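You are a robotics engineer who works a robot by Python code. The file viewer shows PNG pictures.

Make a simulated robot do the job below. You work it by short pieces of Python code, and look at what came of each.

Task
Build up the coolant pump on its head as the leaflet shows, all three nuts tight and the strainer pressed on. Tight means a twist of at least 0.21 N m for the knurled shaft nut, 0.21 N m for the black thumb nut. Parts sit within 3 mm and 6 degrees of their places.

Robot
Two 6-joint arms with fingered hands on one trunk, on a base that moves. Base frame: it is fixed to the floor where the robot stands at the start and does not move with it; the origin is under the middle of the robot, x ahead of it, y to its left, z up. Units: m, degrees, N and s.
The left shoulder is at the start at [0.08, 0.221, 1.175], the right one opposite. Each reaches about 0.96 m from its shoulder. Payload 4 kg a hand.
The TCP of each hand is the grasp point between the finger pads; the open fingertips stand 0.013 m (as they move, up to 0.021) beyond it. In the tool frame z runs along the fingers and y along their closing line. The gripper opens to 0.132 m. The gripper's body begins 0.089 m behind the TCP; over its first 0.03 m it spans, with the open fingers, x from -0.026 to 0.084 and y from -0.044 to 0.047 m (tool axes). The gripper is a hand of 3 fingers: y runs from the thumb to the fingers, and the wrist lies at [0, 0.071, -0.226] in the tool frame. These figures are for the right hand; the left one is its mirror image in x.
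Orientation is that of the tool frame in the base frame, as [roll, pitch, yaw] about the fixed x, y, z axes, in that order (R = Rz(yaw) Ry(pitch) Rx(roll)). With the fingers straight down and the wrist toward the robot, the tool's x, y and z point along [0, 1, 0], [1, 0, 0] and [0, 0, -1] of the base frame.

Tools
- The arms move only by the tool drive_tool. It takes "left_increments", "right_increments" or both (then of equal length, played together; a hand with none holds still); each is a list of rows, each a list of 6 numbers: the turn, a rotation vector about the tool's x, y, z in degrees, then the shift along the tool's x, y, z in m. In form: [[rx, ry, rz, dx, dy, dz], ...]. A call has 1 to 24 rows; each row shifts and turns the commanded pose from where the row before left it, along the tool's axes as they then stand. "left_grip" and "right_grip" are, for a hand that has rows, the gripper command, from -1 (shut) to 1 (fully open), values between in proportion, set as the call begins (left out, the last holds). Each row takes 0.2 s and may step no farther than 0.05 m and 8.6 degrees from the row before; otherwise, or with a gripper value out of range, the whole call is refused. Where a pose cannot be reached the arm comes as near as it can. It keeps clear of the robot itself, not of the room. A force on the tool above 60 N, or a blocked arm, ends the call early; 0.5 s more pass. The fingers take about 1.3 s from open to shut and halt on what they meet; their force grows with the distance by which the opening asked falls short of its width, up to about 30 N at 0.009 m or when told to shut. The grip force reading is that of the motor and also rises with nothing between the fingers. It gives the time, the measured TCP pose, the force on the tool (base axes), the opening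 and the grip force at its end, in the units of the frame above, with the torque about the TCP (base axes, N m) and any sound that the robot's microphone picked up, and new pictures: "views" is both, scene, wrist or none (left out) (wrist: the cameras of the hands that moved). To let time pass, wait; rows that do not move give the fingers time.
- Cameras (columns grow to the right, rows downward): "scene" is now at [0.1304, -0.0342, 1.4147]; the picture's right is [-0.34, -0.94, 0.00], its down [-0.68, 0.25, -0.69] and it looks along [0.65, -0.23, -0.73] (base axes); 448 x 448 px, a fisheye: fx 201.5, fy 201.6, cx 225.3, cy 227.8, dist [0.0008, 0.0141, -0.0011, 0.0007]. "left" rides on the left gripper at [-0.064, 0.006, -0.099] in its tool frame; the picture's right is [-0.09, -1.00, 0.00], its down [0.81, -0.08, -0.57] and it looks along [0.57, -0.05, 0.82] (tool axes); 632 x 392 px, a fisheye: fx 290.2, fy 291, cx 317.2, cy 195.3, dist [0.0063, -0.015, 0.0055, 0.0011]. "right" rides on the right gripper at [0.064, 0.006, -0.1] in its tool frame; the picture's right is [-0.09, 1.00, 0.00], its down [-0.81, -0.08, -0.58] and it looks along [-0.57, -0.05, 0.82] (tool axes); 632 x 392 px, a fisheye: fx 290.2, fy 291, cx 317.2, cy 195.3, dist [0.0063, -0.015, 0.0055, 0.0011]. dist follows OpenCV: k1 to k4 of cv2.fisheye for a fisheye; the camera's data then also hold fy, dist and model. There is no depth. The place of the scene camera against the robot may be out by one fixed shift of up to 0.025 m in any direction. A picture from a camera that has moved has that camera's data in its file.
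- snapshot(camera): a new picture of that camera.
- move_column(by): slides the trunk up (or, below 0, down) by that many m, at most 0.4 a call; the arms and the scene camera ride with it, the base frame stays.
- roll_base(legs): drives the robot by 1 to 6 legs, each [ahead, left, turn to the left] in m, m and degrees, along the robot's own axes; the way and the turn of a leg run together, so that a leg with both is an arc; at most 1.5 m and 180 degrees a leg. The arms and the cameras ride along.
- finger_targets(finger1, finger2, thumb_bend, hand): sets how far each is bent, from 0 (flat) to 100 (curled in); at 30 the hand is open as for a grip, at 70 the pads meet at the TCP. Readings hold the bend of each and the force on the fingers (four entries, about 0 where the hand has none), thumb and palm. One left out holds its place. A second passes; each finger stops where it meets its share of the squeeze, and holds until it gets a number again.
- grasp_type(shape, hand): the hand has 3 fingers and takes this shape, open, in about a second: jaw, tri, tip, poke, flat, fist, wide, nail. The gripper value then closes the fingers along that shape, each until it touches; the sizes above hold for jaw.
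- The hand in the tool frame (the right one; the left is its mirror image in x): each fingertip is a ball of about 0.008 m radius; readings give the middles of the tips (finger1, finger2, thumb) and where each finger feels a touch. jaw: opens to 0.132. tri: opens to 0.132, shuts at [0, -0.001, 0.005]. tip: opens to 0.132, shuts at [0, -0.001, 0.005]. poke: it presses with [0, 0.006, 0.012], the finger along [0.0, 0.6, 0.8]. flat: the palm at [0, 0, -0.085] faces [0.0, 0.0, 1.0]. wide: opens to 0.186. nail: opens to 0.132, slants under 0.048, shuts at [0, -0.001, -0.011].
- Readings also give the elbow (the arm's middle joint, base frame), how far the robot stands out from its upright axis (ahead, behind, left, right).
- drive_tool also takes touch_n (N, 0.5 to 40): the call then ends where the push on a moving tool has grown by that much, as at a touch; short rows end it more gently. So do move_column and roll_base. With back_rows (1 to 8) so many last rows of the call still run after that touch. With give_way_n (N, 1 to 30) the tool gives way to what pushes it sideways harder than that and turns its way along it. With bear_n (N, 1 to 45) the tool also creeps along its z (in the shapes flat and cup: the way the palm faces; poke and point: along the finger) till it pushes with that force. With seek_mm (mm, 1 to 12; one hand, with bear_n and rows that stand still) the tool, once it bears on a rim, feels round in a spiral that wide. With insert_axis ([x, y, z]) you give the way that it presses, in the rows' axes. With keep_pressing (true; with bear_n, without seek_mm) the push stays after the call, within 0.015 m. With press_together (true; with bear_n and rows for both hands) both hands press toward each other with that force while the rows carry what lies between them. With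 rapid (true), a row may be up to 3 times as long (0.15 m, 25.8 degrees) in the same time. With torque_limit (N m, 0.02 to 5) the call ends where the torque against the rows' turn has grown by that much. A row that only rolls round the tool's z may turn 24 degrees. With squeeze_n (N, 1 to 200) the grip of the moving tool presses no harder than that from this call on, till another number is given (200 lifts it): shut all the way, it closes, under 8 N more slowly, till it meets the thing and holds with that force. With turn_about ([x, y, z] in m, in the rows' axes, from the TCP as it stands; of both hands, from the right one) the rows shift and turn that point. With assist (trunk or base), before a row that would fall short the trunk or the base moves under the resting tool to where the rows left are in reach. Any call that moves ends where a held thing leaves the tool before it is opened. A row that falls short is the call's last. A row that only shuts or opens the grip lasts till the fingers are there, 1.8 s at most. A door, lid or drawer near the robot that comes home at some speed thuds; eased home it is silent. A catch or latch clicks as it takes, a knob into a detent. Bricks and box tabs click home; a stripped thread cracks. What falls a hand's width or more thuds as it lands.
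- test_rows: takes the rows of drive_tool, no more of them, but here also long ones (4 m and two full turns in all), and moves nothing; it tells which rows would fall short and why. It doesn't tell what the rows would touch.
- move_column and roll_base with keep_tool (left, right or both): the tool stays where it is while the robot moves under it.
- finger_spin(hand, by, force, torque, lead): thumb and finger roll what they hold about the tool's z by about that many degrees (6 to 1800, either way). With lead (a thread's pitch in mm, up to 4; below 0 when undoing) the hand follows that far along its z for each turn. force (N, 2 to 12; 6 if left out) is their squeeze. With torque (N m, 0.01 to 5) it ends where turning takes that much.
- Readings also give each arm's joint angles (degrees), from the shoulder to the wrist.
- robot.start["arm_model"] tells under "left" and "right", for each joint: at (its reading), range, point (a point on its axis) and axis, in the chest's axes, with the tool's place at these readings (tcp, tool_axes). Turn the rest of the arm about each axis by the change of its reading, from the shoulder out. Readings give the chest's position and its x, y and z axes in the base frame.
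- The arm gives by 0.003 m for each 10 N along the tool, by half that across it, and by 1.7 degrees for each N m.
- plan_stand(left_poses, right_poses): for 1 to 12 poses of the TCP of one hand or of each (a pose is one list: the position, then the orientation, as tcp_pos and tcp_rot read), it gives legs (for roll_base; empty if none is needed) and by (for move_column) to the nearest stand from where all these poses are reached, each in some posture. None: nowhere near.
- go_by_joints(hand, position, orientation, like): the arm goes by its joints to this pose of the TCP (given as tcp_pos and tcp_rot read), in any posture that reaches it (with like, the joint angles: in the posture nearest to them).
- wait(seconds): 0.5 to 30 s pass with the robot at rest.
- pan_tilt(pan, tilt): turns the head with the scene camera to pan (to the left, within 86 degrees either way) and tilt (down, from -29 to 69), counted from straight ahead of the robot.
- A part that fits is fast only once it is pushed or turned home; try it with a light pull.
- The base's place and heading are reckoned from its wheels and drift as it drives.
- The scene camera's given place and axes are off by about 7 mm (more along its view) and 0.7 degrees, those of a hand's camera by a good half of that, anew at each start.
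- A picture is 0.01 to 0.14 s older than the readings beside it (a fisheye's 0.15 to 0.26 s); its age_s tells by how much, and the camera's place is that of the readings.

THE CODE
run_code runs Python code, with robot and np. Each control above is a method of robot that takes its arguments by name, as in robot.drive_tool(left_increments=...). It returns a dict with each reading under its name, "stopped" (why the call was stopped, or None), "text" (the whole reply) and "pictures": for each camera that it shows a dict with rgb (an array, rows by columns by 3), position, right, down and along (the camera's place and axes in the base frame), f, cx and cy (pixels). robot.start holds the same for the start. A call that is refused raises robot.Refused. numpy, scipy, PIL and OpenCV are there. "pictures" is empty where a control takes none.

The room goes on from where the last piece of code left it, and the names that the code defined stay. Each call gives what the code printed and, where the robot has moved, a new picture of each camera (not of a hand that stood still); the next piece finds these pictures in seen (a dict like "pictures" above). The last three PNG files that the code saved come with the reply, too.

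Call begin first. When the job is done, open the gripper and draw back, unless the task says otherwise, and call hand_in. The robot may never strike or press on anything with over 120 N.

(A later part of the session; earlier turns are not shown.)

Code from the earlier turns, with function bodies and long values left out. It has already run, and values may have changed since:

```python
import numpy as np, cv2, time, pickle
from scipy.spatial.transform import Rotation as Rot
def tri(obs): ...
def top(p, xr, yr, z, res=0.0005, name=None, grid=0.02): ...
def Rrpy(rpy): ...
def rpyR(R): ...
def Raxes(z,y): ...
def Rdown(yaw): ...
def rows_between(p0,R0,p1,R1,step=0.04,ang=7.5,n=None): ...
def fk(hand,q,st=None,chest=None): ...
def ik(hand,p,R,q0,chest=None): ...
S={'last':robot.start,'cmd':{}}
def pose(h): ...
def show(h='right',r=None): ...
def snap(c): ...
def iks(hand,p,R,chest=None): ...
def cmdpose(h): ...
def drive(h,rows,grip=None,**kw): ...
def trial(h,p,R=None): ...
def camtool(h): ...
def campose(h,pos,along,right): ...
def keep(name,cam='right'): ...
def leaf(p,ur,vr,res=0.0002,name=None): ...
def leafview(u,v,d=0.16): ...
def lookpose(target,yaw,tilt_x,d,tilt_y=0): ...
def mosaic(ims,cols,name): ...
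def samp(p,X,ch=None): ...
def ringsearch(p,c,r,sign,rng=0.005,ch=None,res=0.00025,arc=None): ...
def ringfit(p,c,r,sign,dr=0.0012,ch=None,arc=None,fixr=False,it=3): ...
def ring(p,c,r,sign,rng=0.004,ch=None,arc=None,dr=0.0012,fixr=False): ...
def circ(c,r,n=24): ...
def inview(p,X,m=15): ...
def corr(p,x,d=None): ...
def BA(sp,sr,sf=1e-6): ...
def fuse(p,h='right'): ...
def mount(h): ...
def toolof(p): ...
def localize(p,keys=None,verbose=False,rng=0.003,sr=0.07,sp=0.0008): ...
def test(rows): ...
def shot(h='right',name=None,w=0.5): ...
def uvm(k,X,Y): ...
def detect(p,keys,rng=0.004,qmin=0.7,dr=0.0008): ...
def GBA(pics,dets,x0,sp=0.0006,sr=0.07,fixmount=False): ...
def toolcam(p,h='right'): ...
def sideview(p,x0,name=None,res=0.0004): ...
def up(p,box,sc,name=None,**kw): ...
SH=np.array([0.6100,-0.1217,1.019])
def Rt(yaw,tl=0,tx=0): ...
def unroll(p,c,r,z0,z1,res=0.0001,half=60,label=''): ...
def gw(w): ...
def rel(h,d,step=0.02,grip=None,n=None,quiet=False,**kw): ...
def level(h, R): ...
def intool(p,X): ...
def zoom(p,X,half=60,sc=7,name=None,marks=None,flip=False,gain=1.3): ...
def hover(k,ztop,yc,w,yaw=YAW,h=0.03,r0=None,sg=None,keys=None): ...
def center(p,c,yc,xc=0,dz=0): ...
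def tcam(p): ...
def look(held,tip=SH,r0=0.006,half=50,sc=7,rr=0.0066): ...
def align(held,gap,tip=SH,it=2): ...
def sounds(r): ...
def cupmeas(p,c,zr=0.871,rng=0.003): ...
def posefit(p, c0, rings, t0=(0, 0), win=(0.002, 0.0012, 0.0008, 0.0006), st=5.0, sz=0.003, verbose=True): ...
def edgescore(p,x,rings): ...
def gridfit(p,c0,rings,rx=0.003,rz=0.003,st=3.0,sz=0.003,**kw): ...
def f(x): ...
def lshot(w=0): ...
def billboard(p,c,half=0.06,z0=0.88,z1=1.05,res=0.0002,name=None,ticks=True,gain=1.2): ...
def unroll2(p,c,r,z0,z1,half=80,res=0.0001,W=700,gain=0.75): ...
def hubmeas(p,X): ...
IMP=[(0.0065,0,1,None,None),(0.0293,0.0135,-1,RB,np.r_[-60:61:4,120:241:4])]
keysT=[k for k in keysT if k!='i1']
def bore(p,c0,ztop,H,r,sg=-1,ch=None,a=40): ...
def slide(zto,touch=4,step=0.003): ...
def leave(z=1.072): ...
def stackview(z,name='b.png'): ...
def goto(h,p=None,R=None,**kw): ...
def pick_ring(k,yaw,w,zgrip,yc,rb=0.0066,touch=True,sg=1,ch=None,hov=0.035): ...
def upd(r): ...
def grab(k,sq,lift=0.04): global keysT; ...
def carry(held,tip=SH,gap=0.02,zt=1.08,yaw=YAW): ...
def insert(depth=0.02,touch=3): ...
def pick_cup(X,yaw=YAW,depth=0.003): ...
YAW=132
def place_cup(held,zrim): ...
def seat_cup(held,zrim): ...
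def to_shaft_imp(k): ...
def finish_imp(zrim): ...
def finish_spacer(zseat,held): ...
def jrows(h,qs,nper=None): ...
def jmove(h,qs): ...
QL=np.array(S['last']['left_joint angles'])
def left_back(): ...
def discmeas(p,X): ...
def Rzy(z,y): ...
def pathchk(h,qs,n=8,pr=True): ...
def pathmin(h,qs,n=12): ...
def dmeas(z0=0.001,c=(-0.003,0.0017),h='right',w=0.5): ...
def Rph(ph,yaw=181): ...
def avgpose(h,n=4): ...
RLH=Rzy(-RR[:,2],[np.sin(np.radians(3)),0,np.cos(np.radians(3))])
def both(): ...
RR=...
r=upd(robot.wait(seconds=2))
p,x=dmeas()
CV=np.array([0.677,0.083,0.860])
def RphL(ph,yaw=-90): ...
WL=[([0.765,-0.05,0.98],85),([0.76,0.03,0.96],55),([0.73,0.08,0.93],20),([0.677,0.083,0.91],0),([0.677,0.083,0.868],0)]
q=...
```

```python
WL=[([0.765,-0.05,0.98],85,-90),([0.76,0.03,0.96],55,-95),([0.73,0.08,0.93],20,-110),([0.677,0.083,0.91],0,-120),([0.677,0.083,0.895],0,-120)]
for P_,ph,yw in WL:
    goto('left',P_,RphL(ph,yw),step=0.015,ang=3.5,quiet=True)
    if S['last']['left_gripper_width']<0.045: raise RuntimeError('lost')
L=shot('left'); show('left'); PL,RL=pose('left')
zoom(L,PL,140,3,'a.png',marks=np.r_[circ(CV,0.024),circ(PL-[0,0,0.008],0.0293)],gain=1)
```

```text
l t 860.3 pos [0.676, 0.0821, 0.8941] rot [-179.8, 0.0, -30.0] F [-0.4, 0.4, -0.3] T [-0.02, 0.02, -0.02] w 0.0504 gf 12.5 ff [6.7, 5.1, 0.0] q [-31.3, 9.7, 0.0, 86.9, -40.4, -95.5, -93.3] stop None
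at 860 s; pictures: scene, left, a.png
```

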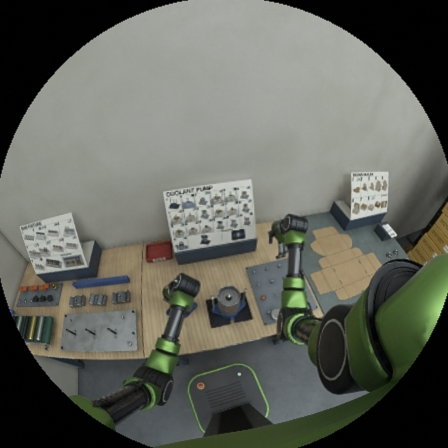

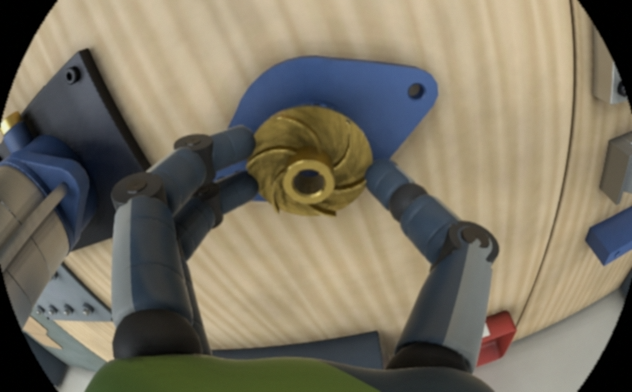

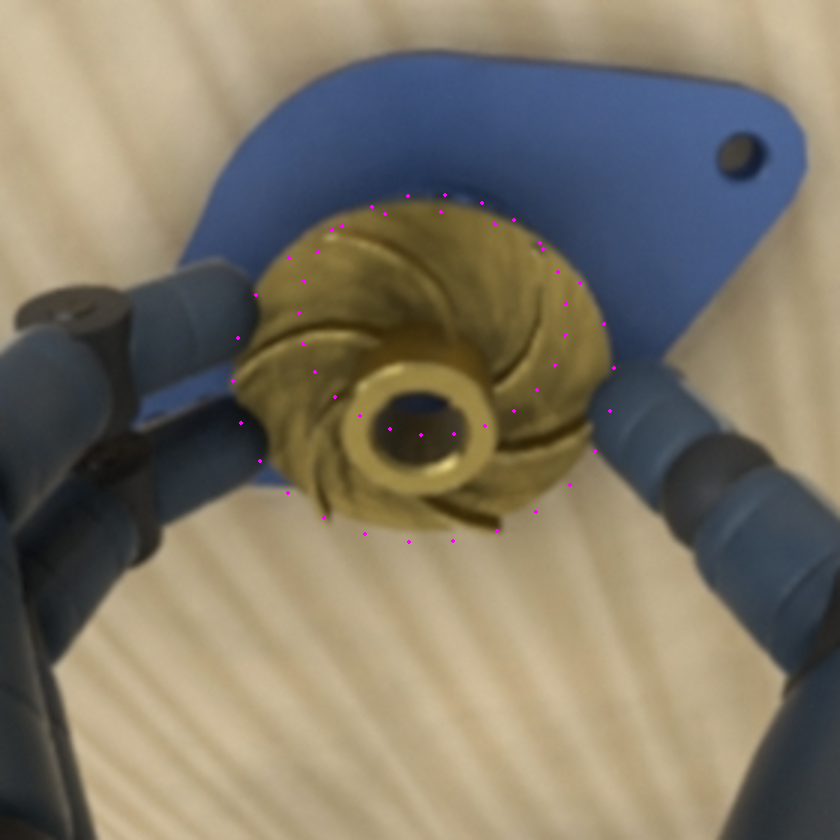

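```python
rel('left',[0.001,0.001,-0.018],step=0.003,touch_n=3)
r=rel('left',[0,0,-0.016],step=0.001,touch_n=2.5); print(r.get('left_touch'))
L=shot('left'); PL,RL=pose('left'); zoom(L,PL,140,3,'a.png',gain=1)
```

```text
l t 862.1 pos [0.6779, 0.0818, 0.8749] rot [-179.8, 0.0, -30.0] F [0.3, 0.0, 0.8] T [0.01, -0.03, 0.02] w 0.0504 gf 11.7 ff [6.7, 5.0, 0.0] q [-31.2, 10.0, 0.0, 83.4, -40.2, -93.0, -91.3] stop None
l t 864.2 pos [0.6779, 0.0816, 0.8718] rot [-179.9, 0.0, -30.0] F [0.6, -0.7, 0.5] T [-0.02, -0.01, -0.01] w 0.0504 gf 12.2 ff [6.8, 5.2, 0.0] q [-31.2, 10.1, 0.0, 82.5, -40.2, -92.4, -90.9] stop stopped in row 8 (left hand): the force on the tool changed by as much as was asked; the commanded pose now lies on the row's line, as far along as the tool got
[[-0.011, 0.0272, 0.0053], [0.0089, 0.0258, 0.0054], [-0.0013, -0.0285, 0.0041]]
at 865 s; pictures: scene, left, a.png
```

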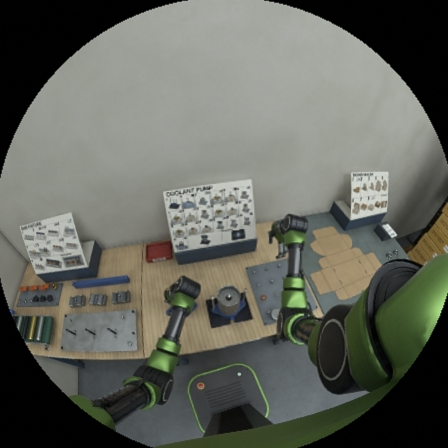

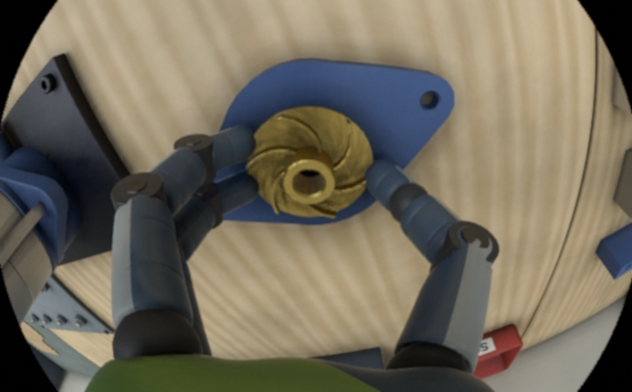

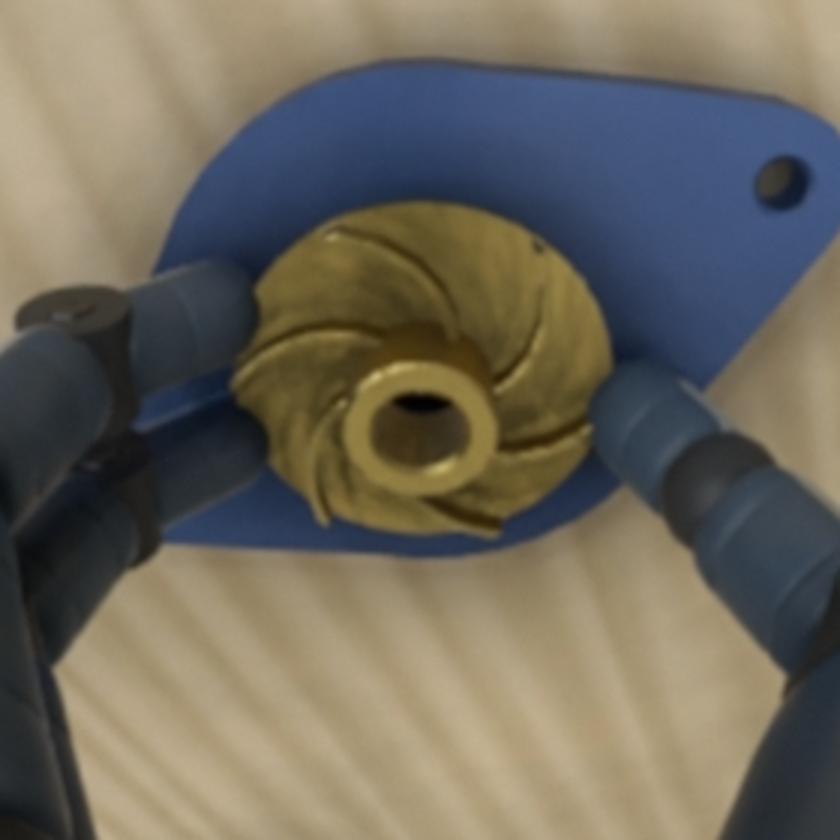

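```python
drive('left',[[0]*6]*2,gw(0.072)); rel('left',[0,0,0.03],step=0.006,quiet=True)
L=shot('left'); PL,RL=pose('left'); zoom(L,CV,140,3,'a.png',gain=1)
goto('left',[0.68,0.14,0.97],Rt(-130),step=0.025)
qAside=QL+[65,10,0,0,0,0,0]
o=pathmin('left',[qAside]); print(fk('left',qAside)[0])
qB=[35,25,0,95,10,-75,140]; qA=[35,25,0,95,-15,-75,-150]; qC=iks('right',[0.66,-0.36,1.075],Rt(132))[0]; print(qC)
o=pathmin('right',[qB,qA,qC])
```

```text
l t 869.4 pos [0.6801, 0.1399, 0.97] rot [179.7, -0.2, -39.9] F [0.2, -0.5, 0.4] T [-0.03, 0.03, 0.02] w 0.0704 gf 0.2 ff [0.0, 0.0, 0.1] q [-23.7, 5.8, 0.0, 104.8, -37.9, -95.6, -115.4] stop None
seg min [0.537 0.076 0.957] max [0.751 0.547 1.184]
[0.663 0.487 1.097]
[  18.482    6.744    0.     122.445  -18.756  -92.966 -157.291]
seg min [ 0.698 -0.606  0.986] max [ 0.824 -0.372  1.2  ]
seg min [ 0.648 -0.688  1.059] max [ 0.904 -0.458  1.274]
seg min [ 0.577 -0.613  1.055] max [ 0.781 -0.297  1.18 ]
at 869 s; pictures: scene, left, a.png
```

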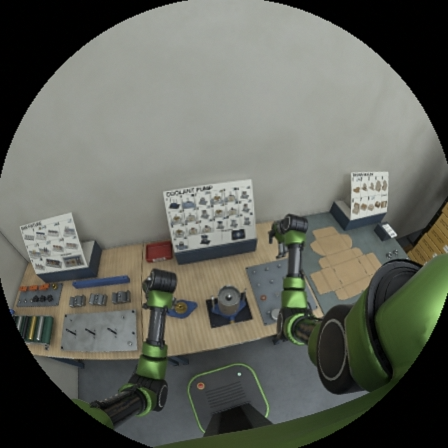

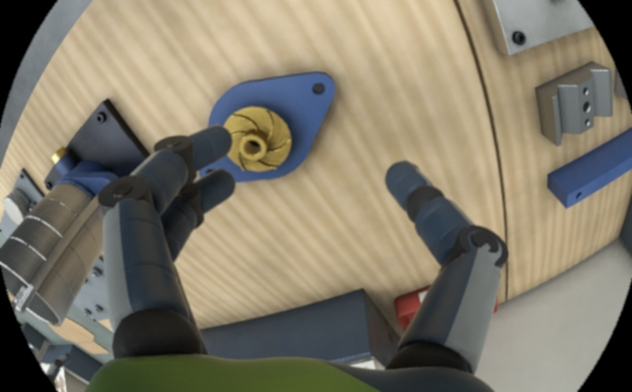

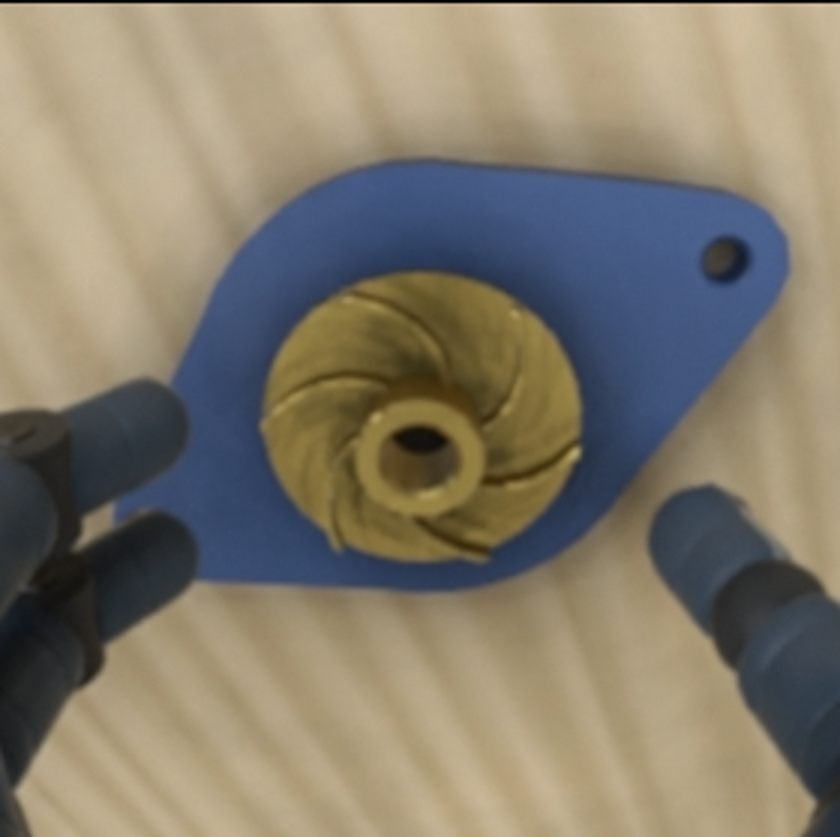

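```python
goto('left',[0.68,0.16,1.05],Rt(-135,0,0),step=0.03)
jmove('left',[qAside]); upd(robot.grasp_type(shape='wide',hand='left'))
qB=[40,25,0,95,10,-75,140]; qA=[40,25,0,95,-15,-75,-150]
o=pathmin('right',[qB,qA,qC]); jmove('right',[qB,qA,qC])
```

```text
l t 870.5 pos [0.6783, 0.1605, 1.0495] rot [-180.0, 0.0, -45.0] F [0.3, -1.1, -0.2] T [-0.02, 0.01, -0.02] w 0.0704 gf 0.1 ff [0.1, 0.0, 0.0] q [-21.0, 7.9, 0.0, 116.2, -36.8, -102.0, -129.4] stop None
l t 874.2 pos [0.6672, 0.4876, 1.0964] rot [-162.1, -47.7, -27.9] F [0.2, -0.8, 0.3] T [-0.02, 0.04, -0.02] w 0.0704 gf 0.1 ff [0.0, 0.1, 0.0] q [39.5, -11.5, 0.0, 128.1, 3.5, -47.4, -130.9] stop None
seg min [ 0.66  -0.65   0.987] max [ 0.818 -0.372  1.201]
seg min [ 0.614 -0.73   1.059] max [ 0.871 -0.502  1.275]
seg min [ 0.576 -0.648  1.056] max [ 0.749 -0.296  1.18 ]
r t 895.0 pos [0.6617, -0.3573, 1.0751] rot [-180.0, -0.1, -137.8] F [0.0, 0.3, -0.1] T [-0.01, 0.0, 0.02] w 0.0709 gf 0.1 ff [0.0, 0.0, 0.0] q [18.2, 6.8, 0.0, 122.5, -18.9, -93.0, -157.3] stop None
at 895 s; pictures: scene, right, left
```

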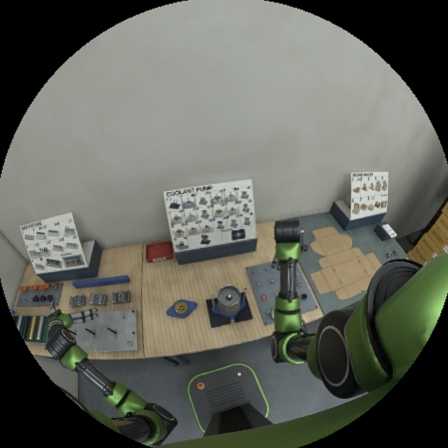

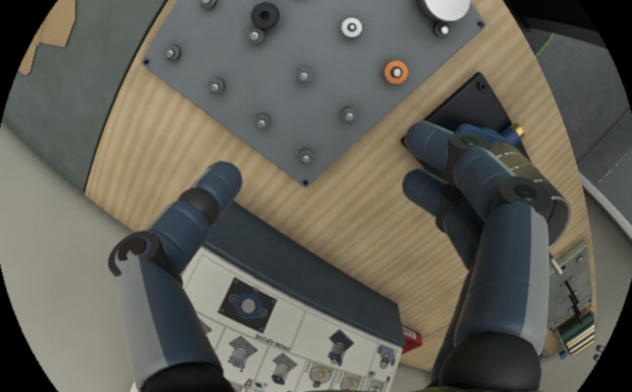

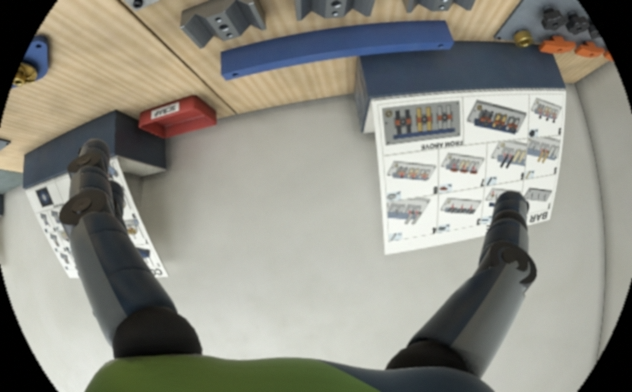

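```python
goto('right',[0.69,-0.12,1.08],Rt(150),step=0.035,quiet=True); goto('right',[0.682,0.083,1.07],Rt(165),step=0.035,quiet=True)
goto('right',[0.678,0.082,0.92],Rt(165),step=0.025,grip=gw(0.068)); upd(robot.wait(seconds=0.5)); level('right',Rt(165))
p=shot(); I0=np.array([0.678,0.082,0.8795]); 
def impmeas(p,X):
    # rings given along +z of the world: bore top at X, rim 13.5 mm lower
    yaw=np.degrees(np.arctan2(*toolof(p)[1][1::-1,0]))
    arc=np.r_[np.arange(-60,61,4),np.arange(120,241,4)]+yaw
    x,M=gridfit(p,X,[(0.0065,0,1,None,None),(0.0293,-0.0135,-1,(1,0,-1),arc)],rx=0.003,rz=0.002,st=0.5,sz=0.002); print('  tool',(intool(p,x[:3])*1000).round(2)); return x[:3],M
x,M=impmeas(p,I0); zoom(p,x,110,4,'a.png',marks=M)
```

```text
r t 901.2 pos [0.6755, 0.0834, 0.9184] rot [179.9, -0.1, -104.9] F [-0.2, 0.5, 0.2] T [0.01, -0.01, -0.02] w 0.0672 gf 0.1 ff [0.2, 0.1, 0.0] q [-39.6, 11.1, 0.0, 89.2, -32.6, -76.9, -124.2] stop None
fit [676.66  83.99 876.99] tilt [ 0.69 -0.98] n [67, 58] med px 0.17
  tool [-1.09 -0.72 42.18]
at 903 s; pictures: scene, right, a.png
```

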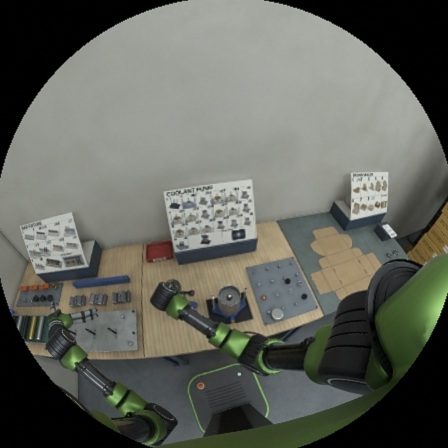

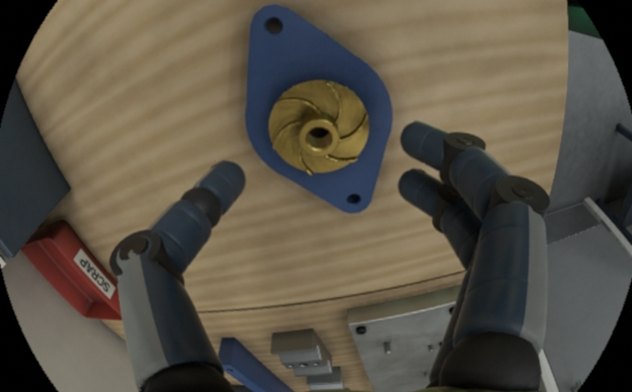

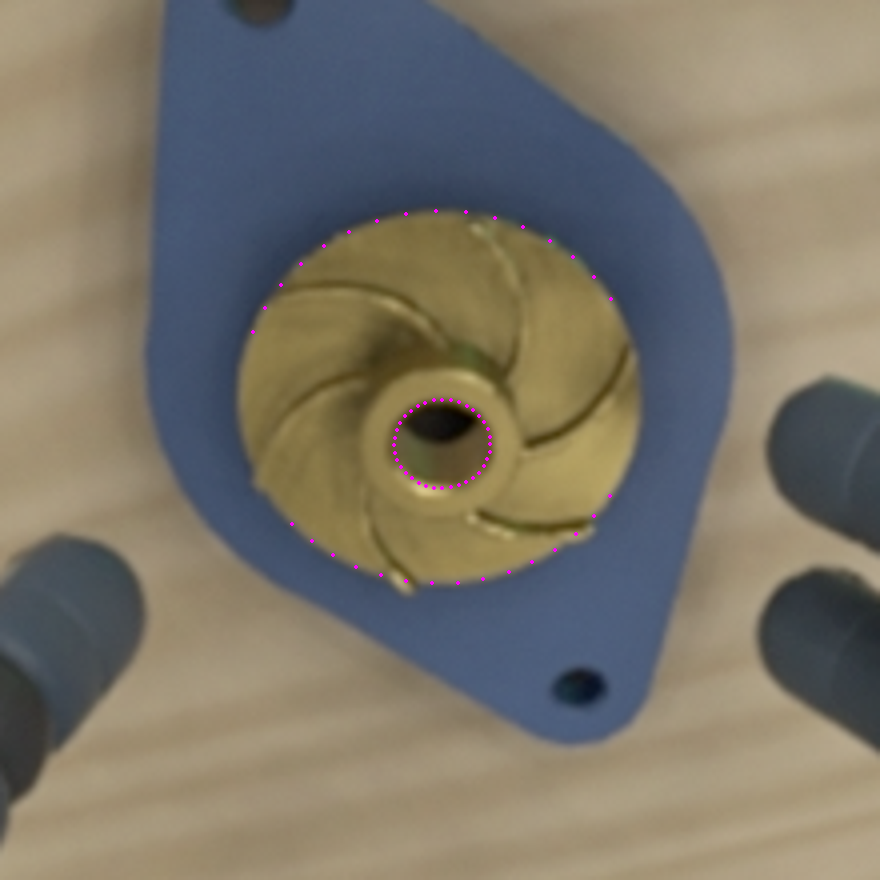

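```python
P,_=toolof(p); center(p,x,0.0015,xc=-0.0005,dz=0.885-P[2])
p=shot(); x,M=impmeas(p,x); P,_=toolof(p)
center(p,x,0.0015,xc=-0.0005,dz=-0.003)
r=rel('right',[0,0,x[2]-0.0068-(P[2]-0.003)],step=0.0015,touch_n=2.5)
p=shot(); x,M=impmeas(p,x); zoom(p,x,110,4,'a.png',marks=M)
```

```text
fit [678.21  83.52 876.24] tilt [ 1.3  -0.86] n [66, 57] med px 0.23
  tool [-1.26  1.73  8.05]
r t 906.7 pos [0.6806, 0.0832, 0.8694] rot [179.9, -0.1, -104.9] F [-0.8, -0.3, 0.0] T [0.0, -0.01, -0.01] w 0.0672 gf 0.1 ff [0.0, 0.1, 0.0] q [-39.4, 11.6, 0.0, 80.2, -34.0, -69.7, -119.5] stop None
fit [677.41  83.79 876.86] tilt [ 0.48 -1.21] n [65, 57] med px 0.37
  tool [ 0.3   2.69 -7.93]
at 907 s; pictures: scene, right, a.png
```

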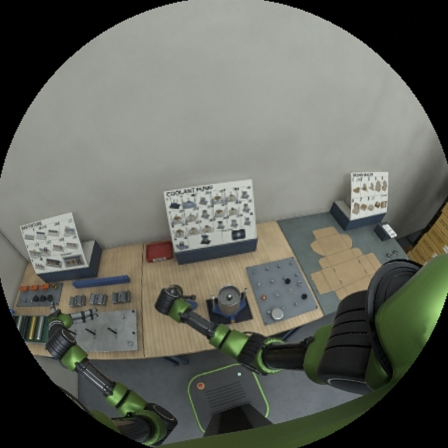

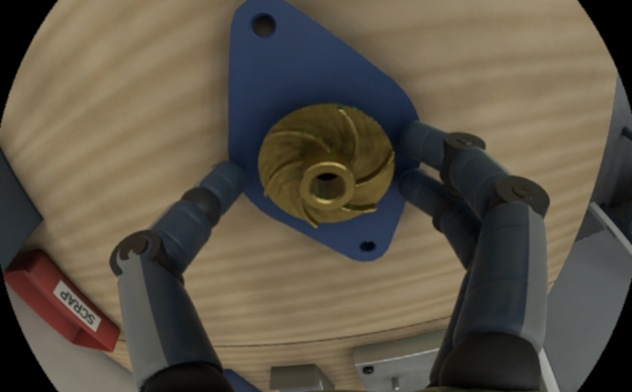

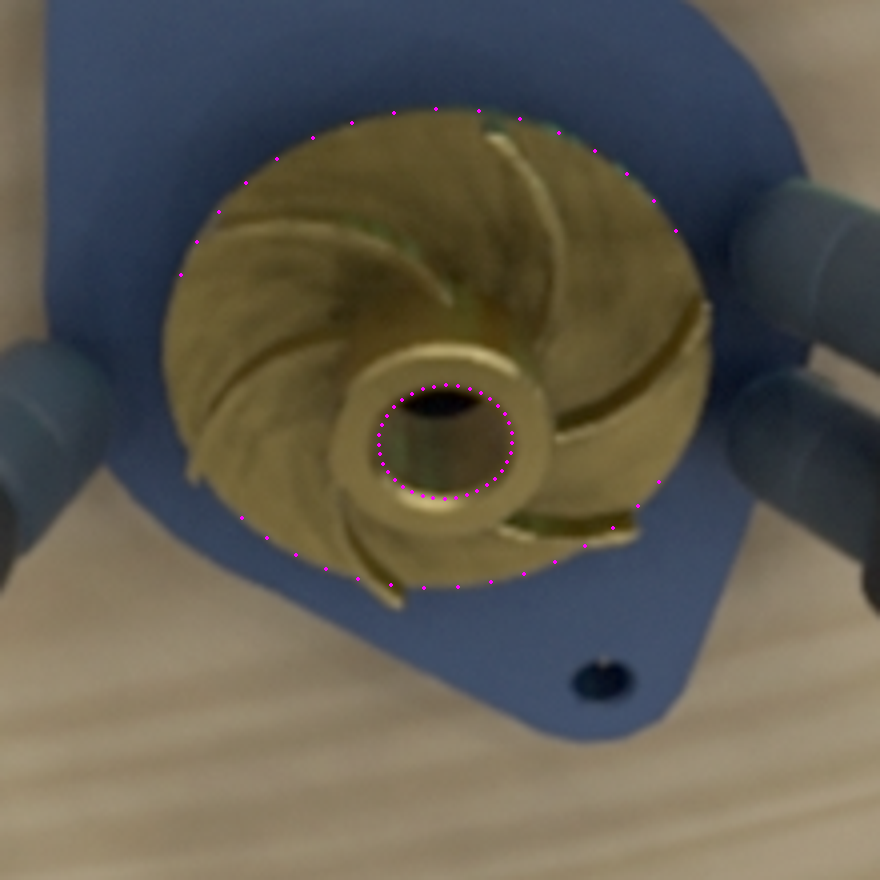

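```python
P,R=toolof(p); rel('right',R@[0.0005,0.001,-0.001],quiet=True)
p=shot(); x,M=impmeas(p,x)
r=drive('right',[[0]*6],-1,squeeze_n=6); r=drive('right',[[0]*6],-1,squeeze_n=12); show(); print(r.get('right_touch'),r['right_fingertips'])
rel('right',[0,0,0.006],step=0.002)
def imphand(z0=-0.007):
    p=shot(); q=tcam(p); x,M=gridfit(q,[-0.0005,0.0015,z0],IMP,rx=0.0025,rz=0.002,st=1.5,sz=0.002); return p,x,M
p,x,M=imphand(); r=upd(robot.wait(seconds=6)); print(r.get('right_touch'),r['right_mean force']); p,x,M=imphand()
P,R=toolof(p); zoom(p,P+R@x[:3],110,4,'a.png',marks=P+M@R.T)
```

```text
fit [677.12  83.58 875.76] tilt [ 1.18 -0.87] n [66, 56] med px 0.2
  tool [-0.53  0.86 -6.28]
r t 910.3 pos [0.6774, 0.0825, 0.8696] rot [179.9, -0.1, -104.9] F [-0.2, -0.4, 0.0] T [0.01, 0.02, 0.02] w 0.0508 gf 11.8 ff [6.1, 5.0, 0.1] q [-39.5, 11.4, 0.0, 80.8, -33.9, -70.0, -119.5] stop None
[[0.0109, 0.0279, 0.0051], [-0.009, 0.0267, 0.0056], [0.0002, -0.027, 0.0035]] [[0.0116, 0.0343, 0.0051], [-0.012, 0.0333, 0.0048], [0.0001, -0.0326, 0.0047]]
r t 911.5 pos [0.678, 0.083, 0.8772] rot [179.9, 0.1, -105.0] F [-1.1, -0.3, -0.6] T [0.0, 0.0, -0.01] w 0.0506 gf 12.3 ff [6.2, 5.2, 0.1] q [-39.5, 11.3, 0.0, 82.0, -33.7, -70.9, -120.2] stop None
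fit [-0.19  1.68 -6.58] tilt [ 0.99 -1.68] n [70, 57] med px 0.26
[[0.0107, 0.0279, 0.0049], [-0.0091, 0.0271, 0.0054], [0.0008, -0.0266, 0.0033]] [-0.05, -0.01, -0.81]
fit [-0.27  1.39 -6.3 ] tilt [ 1.22 -1.77] n [66, 57] med px 0.23
at 919 s; pictures: scene, right, a.png
```

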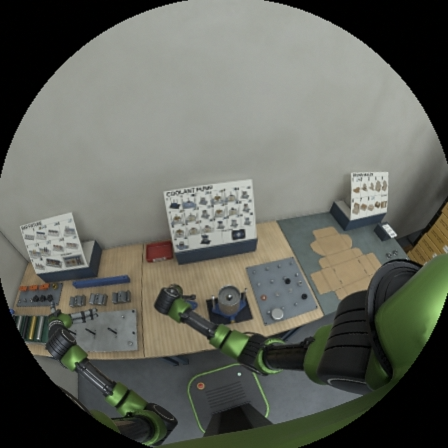

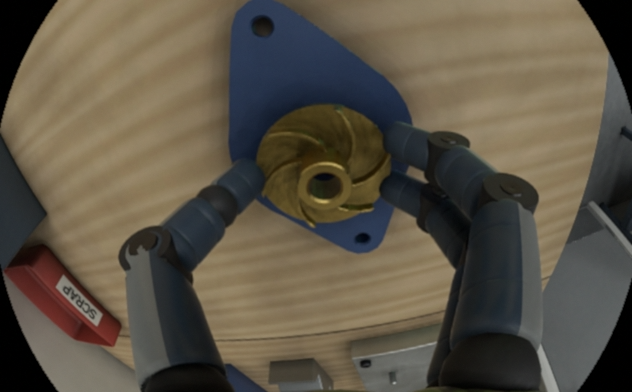

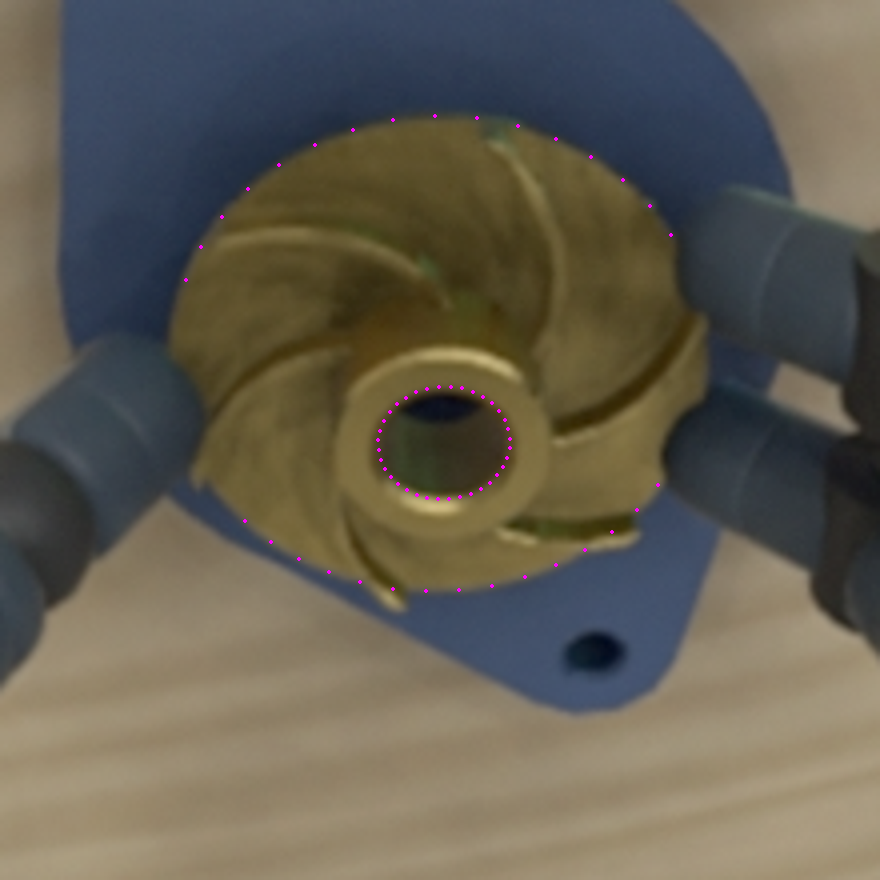

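```python
held=np.array([-0.0012,0.0016,0.0095])
def chk(h='right',w=0.045):
    if S['last'][h+'_gripper_width']<w: raise RuntimeError('lost')
rel('right',[0,0,0.03],step=0.006,quiet=True); chk()
goto('right',[0.68,0.07,1.075],Rt(165),step=0.02,quiet=True); chk()
goto('right',np.r_[(SH-Rt(YAW)@held)[:2],1.075],Rt(YAW),step=0.02,ang=4,quiet=True); chk()
goto('right',SH-Rt(YAW)@held+[0,0,0.02],Rt(YAW),step=0.01); upd(robot.wait(seconds=0.5)); level('right',Rt(YAW))
left_back()
p,x,M=imphand()
p=shot(); c,rr,q=ring(tcam(p),[0,0.001,-0.0064],0.0065,1,0.003); print('top',c*1000,rr,q)
c1,c2=bore(p,c-[0.0005,0,0],-0.0064,0.016,0.0065,-1,None,a=32)
look(held)
```

```text
r t 926.2 pos [0.611, -0.1227, 1.0489] rot [-179.9, 0.2, -138.0] F [0.2, -0.3, -1.1] T [-0.01, 0.0, -0.03] w 0.0503 gf 12.3 ff [5.7, 5.1, 0.1] q [-21.3, -2.0, 0.0, 127.7, -38.8, -105.1, -127.6] stop None
l t 931.4 pos [0.6504, 0.0468, 1.0663] rot [-167.2, -46.4, -81.4] F [-0.6, 0.4, 0.2] T [0.02, 0.03, 0.01] w 0.1822 gf 0.0 ff [0.1, 0.0, 0.0] q [-17.0, -16.1, 0.0, 128.7, 4.3, -47.3, -131.6] stop None
l t 933.5 pos [0.578, 0.0172, 1.0231] rot [-174.6, -43.5, -83.8] F [0.0, -0.1, -0.3] T [0.0, 0.02, 0.0] w 0.1822 gf 0.0 ff [0.1, 0.0, 0.0] q [-24.2, -22.0, 0.0, 128.6, 4.9, -47.4, -132.4] stop None
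fit [-0.25  0.78 -6.63] tilt [0.23 0.09] n [72, 53] med px 0.26
top [-0.465  0.599 -6.4  ] 0.006526981663925775 0.7083333333333334
bore [-1.89  0.55 -6.4 ] 0.6470588235294118 [-1.47  0.62  9.6 ] 1.0
loc 3 shift [-0.46 -0.    0.07] [ 0.01  0.   -0.02] med 0.08815714850486955
bore-tip [ 0.54 -0.32 20.47] rpy [ 179.83   -0.08 -138.04]
at 935 s; pictures: scene, right, left, a.png
```

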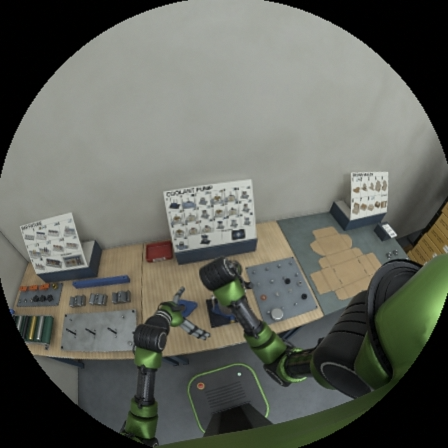

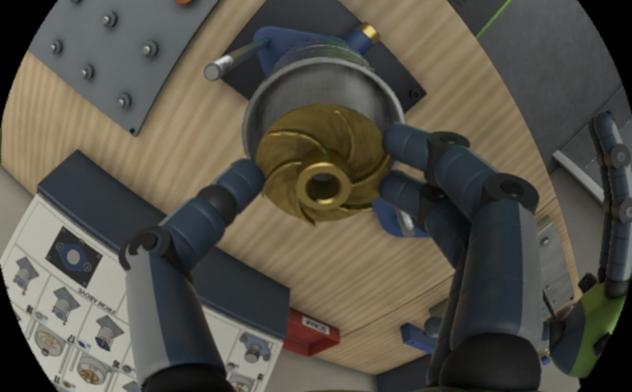

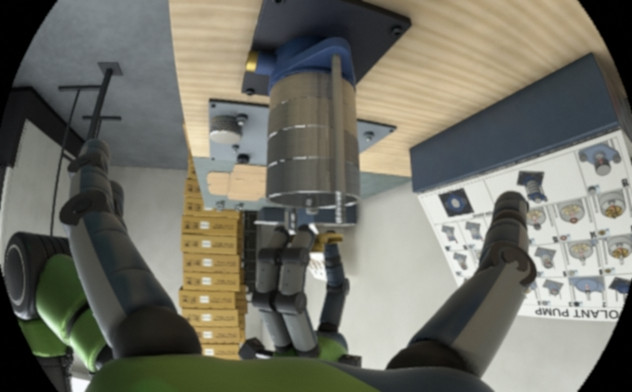

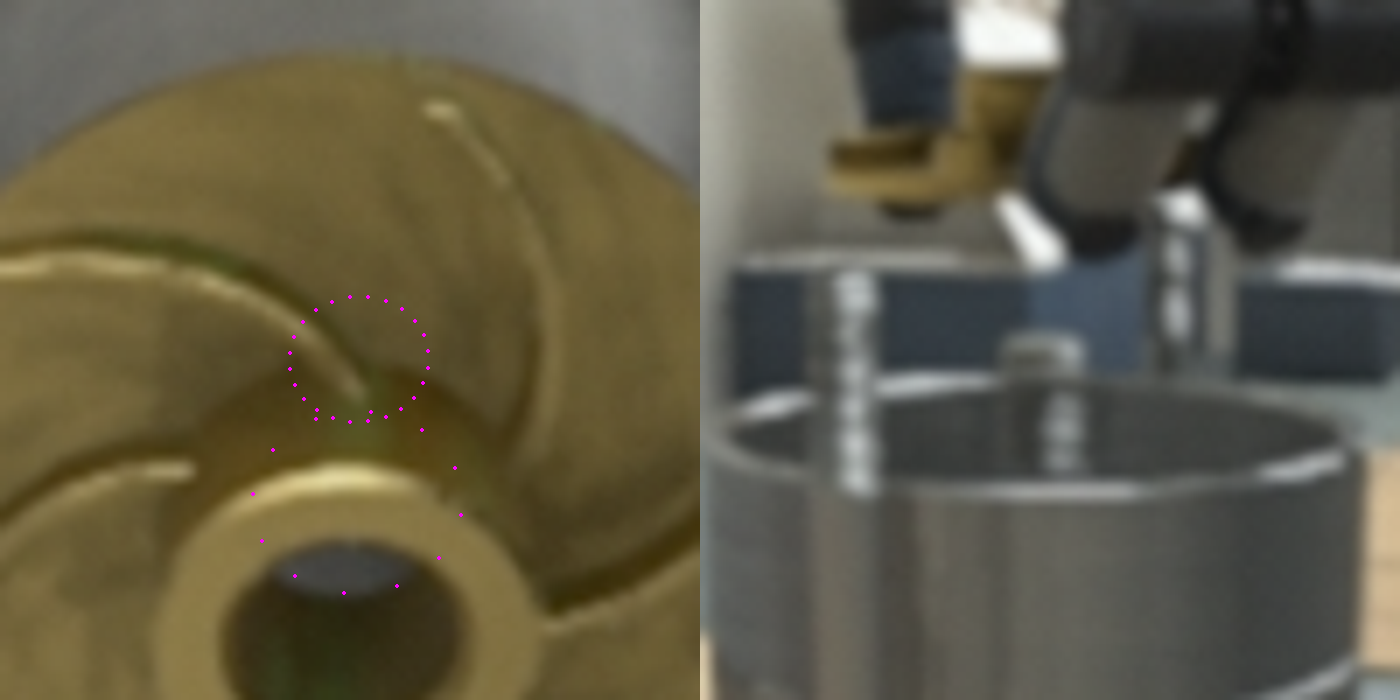

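```python
held=np.array([-0.0015,0.0006,0.0096])
align(held,0.003,it=3)
P,_=pose('right'); r=rel('right',[0,0,1.0215-P[2]],step=0.001,touch_n=3); print(r.get('right_touch'))
look(held); show()
```

```text
err [ -1.61   0.87 -17.43]
err [ 0.35 -0.83  1.74]
err [ 0.54  0.06 -0.32]
r t 941.0 pos [0.6097, -0.1244, 1.0284] rot [179.9, -0.1, -138.0] F [0.1, -0.5, 0.8] T [0.01, -0.01, -0.03] w 0.0507 gf 11.8 ff [6.6, 5.6, 0.1] q [-21.2, -3.5, 0.0, 125.5, -37.9, -102.5, -125.5] stop stopped in row 8 (right hand): the force on the tool changed by as much as was asked; the commanded pose now lies on the row's line, as far along as the tool got
[[0.011, 0.0266, 0.0054], [-0.0086, 0.0276, 0.005], [0.0008, -0.0276, 0.0036]]
loc 2 shift [-0.64  0.17 -0.38] [ 0.02  0.02 -0.01] med 0.026678271058045766
bore-tip [ 0.21 -1.   -1.11] rpy [ 179.78   -0.11 -138.03]
r t 941.5 pos [0.6097, -0.1243, 1.0285] rot [179.9, -0.1, -138.0] F [-0.9, -0.2, -0.2] T [0.04, 0.0, 0.0] w 0.0507 gf 12.4 ff [6.6, 5.6, 0.0] q [-21.2, -3.5, 0.0, 125.5, -37.9, -102.5, -125.5] stop None
at 942 s; pictures: scene, right, a.png
```

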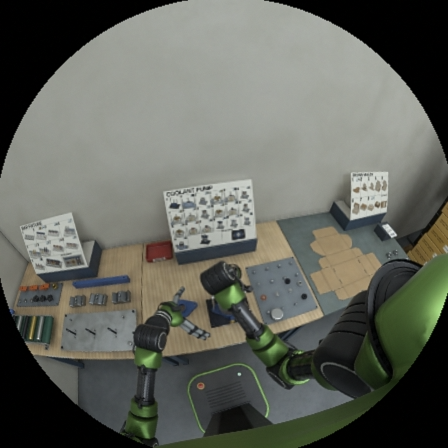

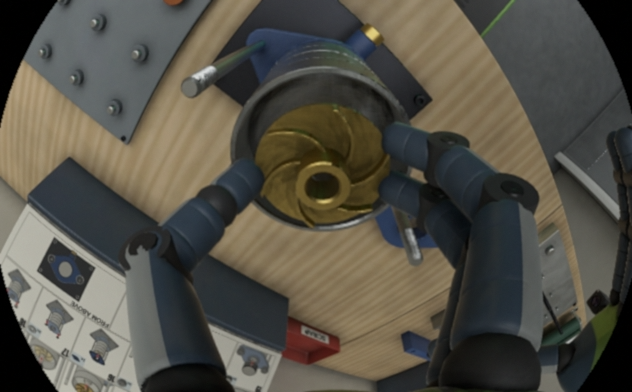

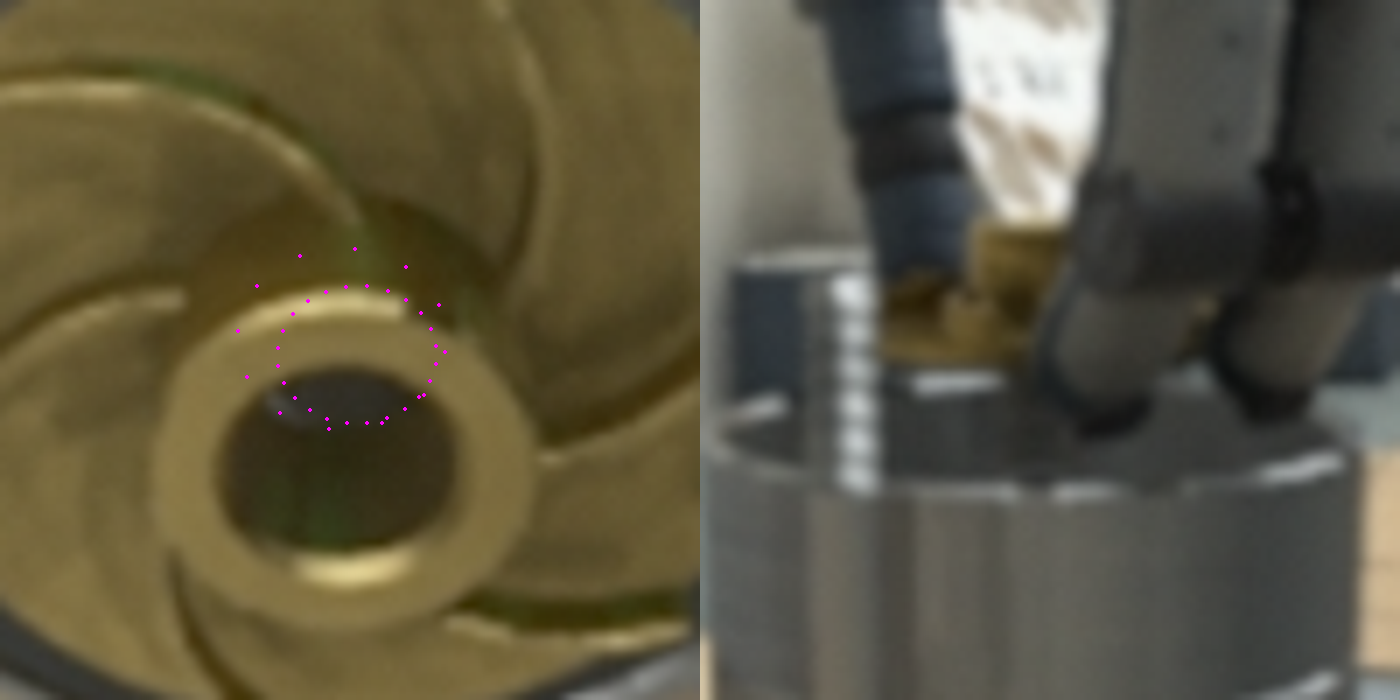

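```python
rel('right',[-0.0002,0.001,0.0018],quiet=True)
p=localize(shot(),keysT,rng=0.002); P,R=toolof(p); e=SH-(P+R@held); print(e*1000)
if np.hypot(*e[:2])>0.0004: rel('right',[e[0],e[1],0],quiet=True)
P,_=pose('right'); r=rel('right',[0,0,1.0212-P[2]],step=0.001,touch_n=3); print(r.get('right_touch'))
look(held); show()
```

```text
[-0.782 -0.322  0.022]
r t 945.1 pos [0.6096, -0.1222, 1.0255] rot [179.9, -0.1, -138.0] F [0.6, 2.4, -0.4] T [0.02, 0.0, 0.01] w 0.0507 gf 12.3 ff [6.6, 6.1, 0.1] q [-21.3, -3.6, 0.0, 125.3, -37.9, -102.4, -125.2] stop stopped in row 6 (right hand): the force on the tool changed by as much as was asked; the commanded pose now lies on the row's line, as far along as the tool got
[[0.011, 0.0275, 0.0056], [-0.0093, 0.0275, 0.0044], [0.0018, -0.028, 0.003]]
loc 2 shift [-0.27 -0.32  0.21] [-0.01  0.01 -0.02] med 0.049052364841216445
bore-tip [ 0.57 -0.01 -2.76] rpy [ 179.85   -0.1  -138.02]
r t 945.7 pos [0.6095, -0.1223, 1.0256] rot [179.9, -0.1, -138.0] F [1.2, 1.8, 0.8] T [0.01, -0.03, 0.01] w 0.0498 gf 12.2 ff [5.8, 6.3, 0.0] q [-21.3, -3.6, 0.0, 125.4, -37.9, -102.4, -125.2] stop None
at 946 s; pictures: scene, a.png
```

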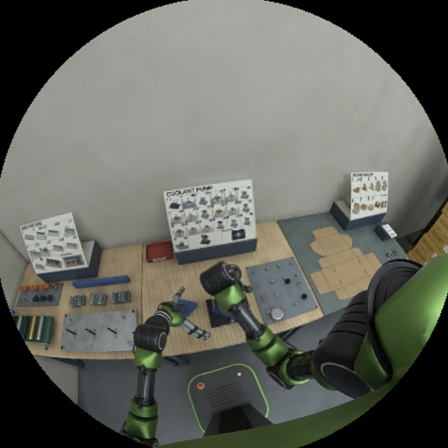

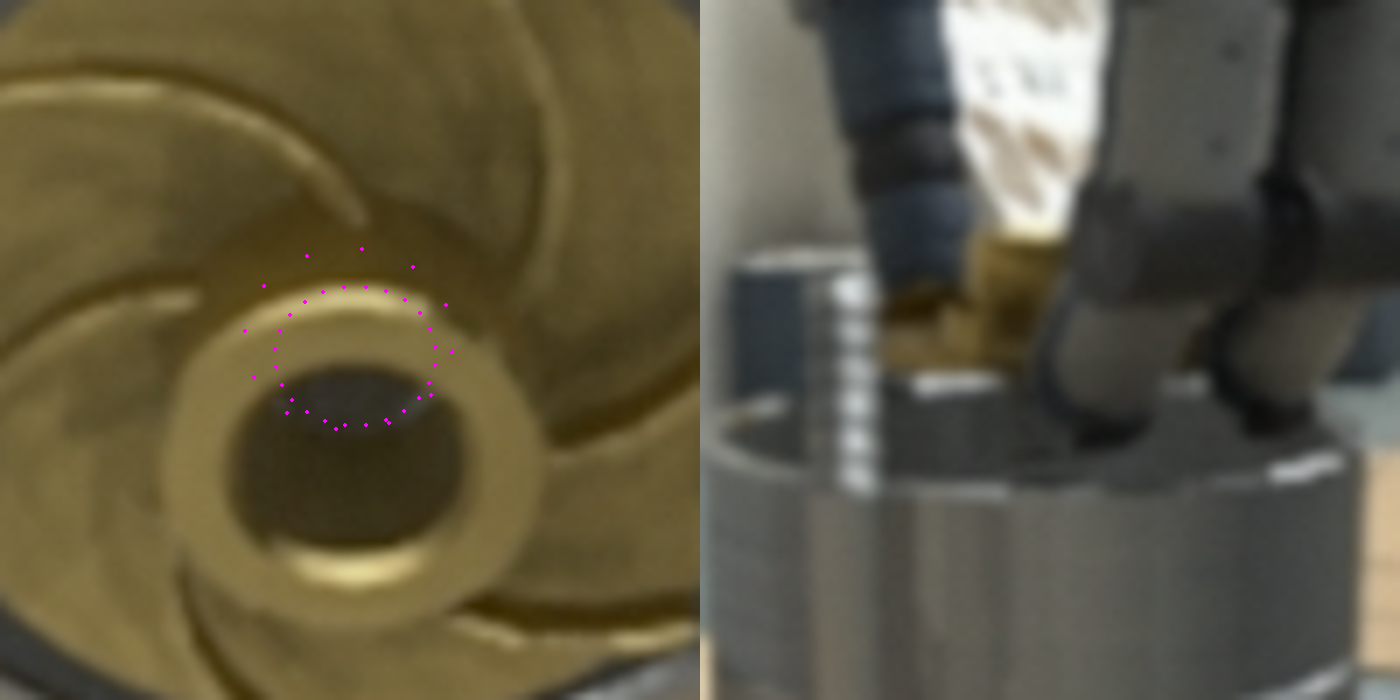

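```python
r=rel('right',[0.0001,0.0005,-0.0042],step=0.001,touch_n=4); print(r.get('right_touch'))
look(held); show()
```

```text
r t 947.4 pos [0.6095, -0.1219, 1.025] rot [179.9, 0.0, -138.0] F [1.2, -0.2, 1.4] T [0.02, 0.01, 0.02] w 0.0497 gf 12.2 ff [6.0, 6.2, 0.0] q [-21.4, -3.6, 0.0, 125.3, -38.0, -102.4, -125.1] stop stopped in row 5 (right hand): the force on the tool changed by as much as was asked; the commanded pose now lies on the row's line, as far along as the tool got
[[0.0118, 0.0275, 0.0052], [-0.009, 0.027, 0.0055], [0.0012, -0.0283, 0.0046]]
loc 2 shift [-0.81  0.11 -0.15] [ 0.01  0.02 -0.03] med 0.08307599636957264
bore-tip [ 0.1   0.48 -2.83] rpy [ 179.83   -0.03 -138.03]
r t 947.9 pos [0.6101, -0.1227, 1.0262] rot [179.9, 0.0, -138.0] F [2.5, 0.7, 1.4] T [0.02, -0.02, 0.05] w 0.0497 gf 11.6 ff [5.6, 6.0, 0.0] q [-21.4, -3.7, 0.0, 125.4, -38.0, -102.5, -125.1] stop None
at 948 s; pictures: scene, a.png
```

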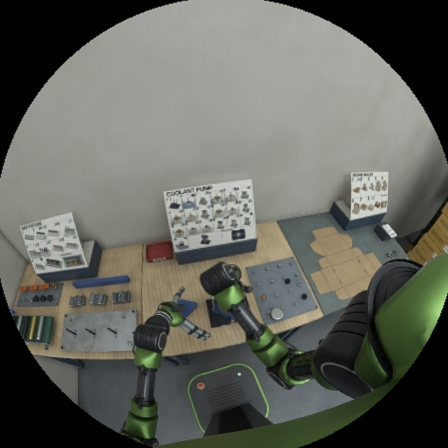

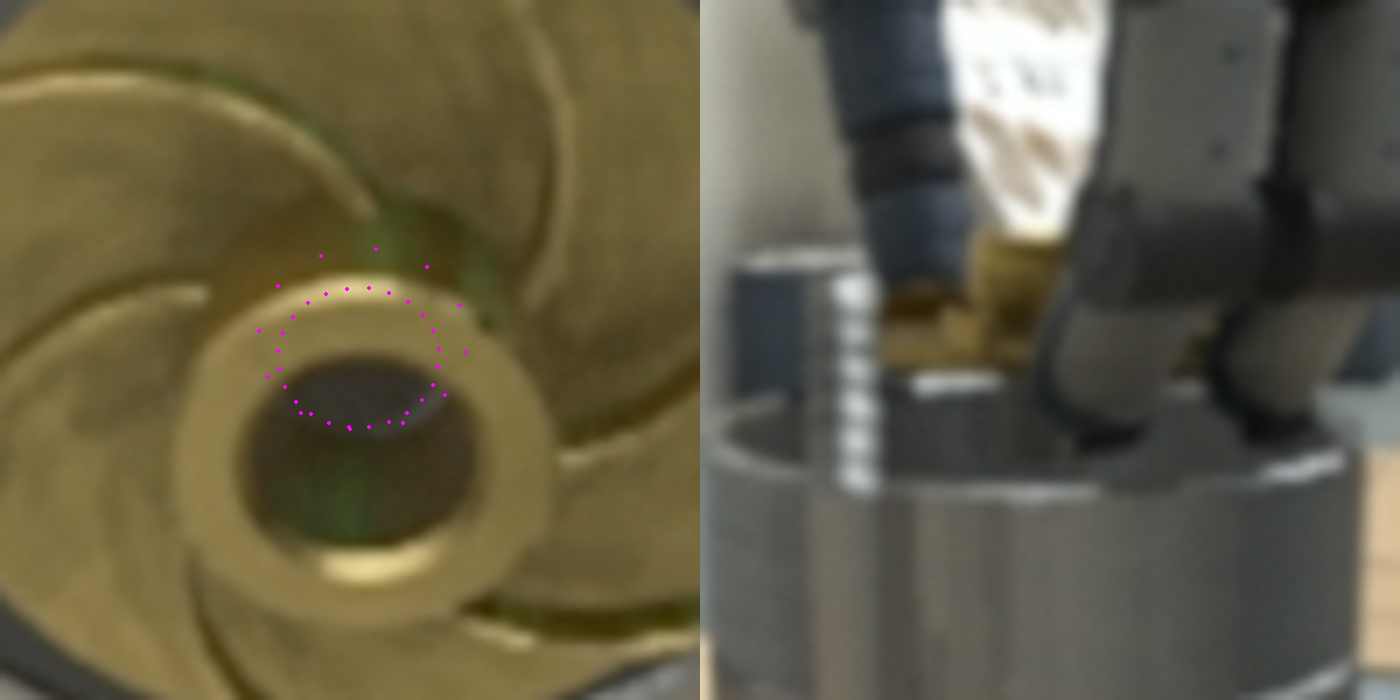

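```python
r=upd(robot.wait(seconds=1.5)); print(r['right_mean force'],r['right_wrist_torque'],r['right_fingertips'])
p,x,M=imphand(); P,R=toolof(p); L=lshot()
mosaic([zoom(p,P+R@x[:3],90,4,marks=P+M@R.T,gain=1.6),billboard(L,SH,z0=0.98,z1=1.06,res=0.00014)],2,'a.png')
```

```text
[2.42, 0.48, 0.66] [0.03, -0.05, 0.01] [[0.0115, 0.0334, 0.0064], [-0.0118, 0.0321, 0.0054], [0.0002, -0.0339, 0.0034]]
fit [ 0.18  0.5  -6.14] tilt [ 0.59 -3.56] n [76, 32] med px 0.11
at 950 s; pictures: scene, a.png
```

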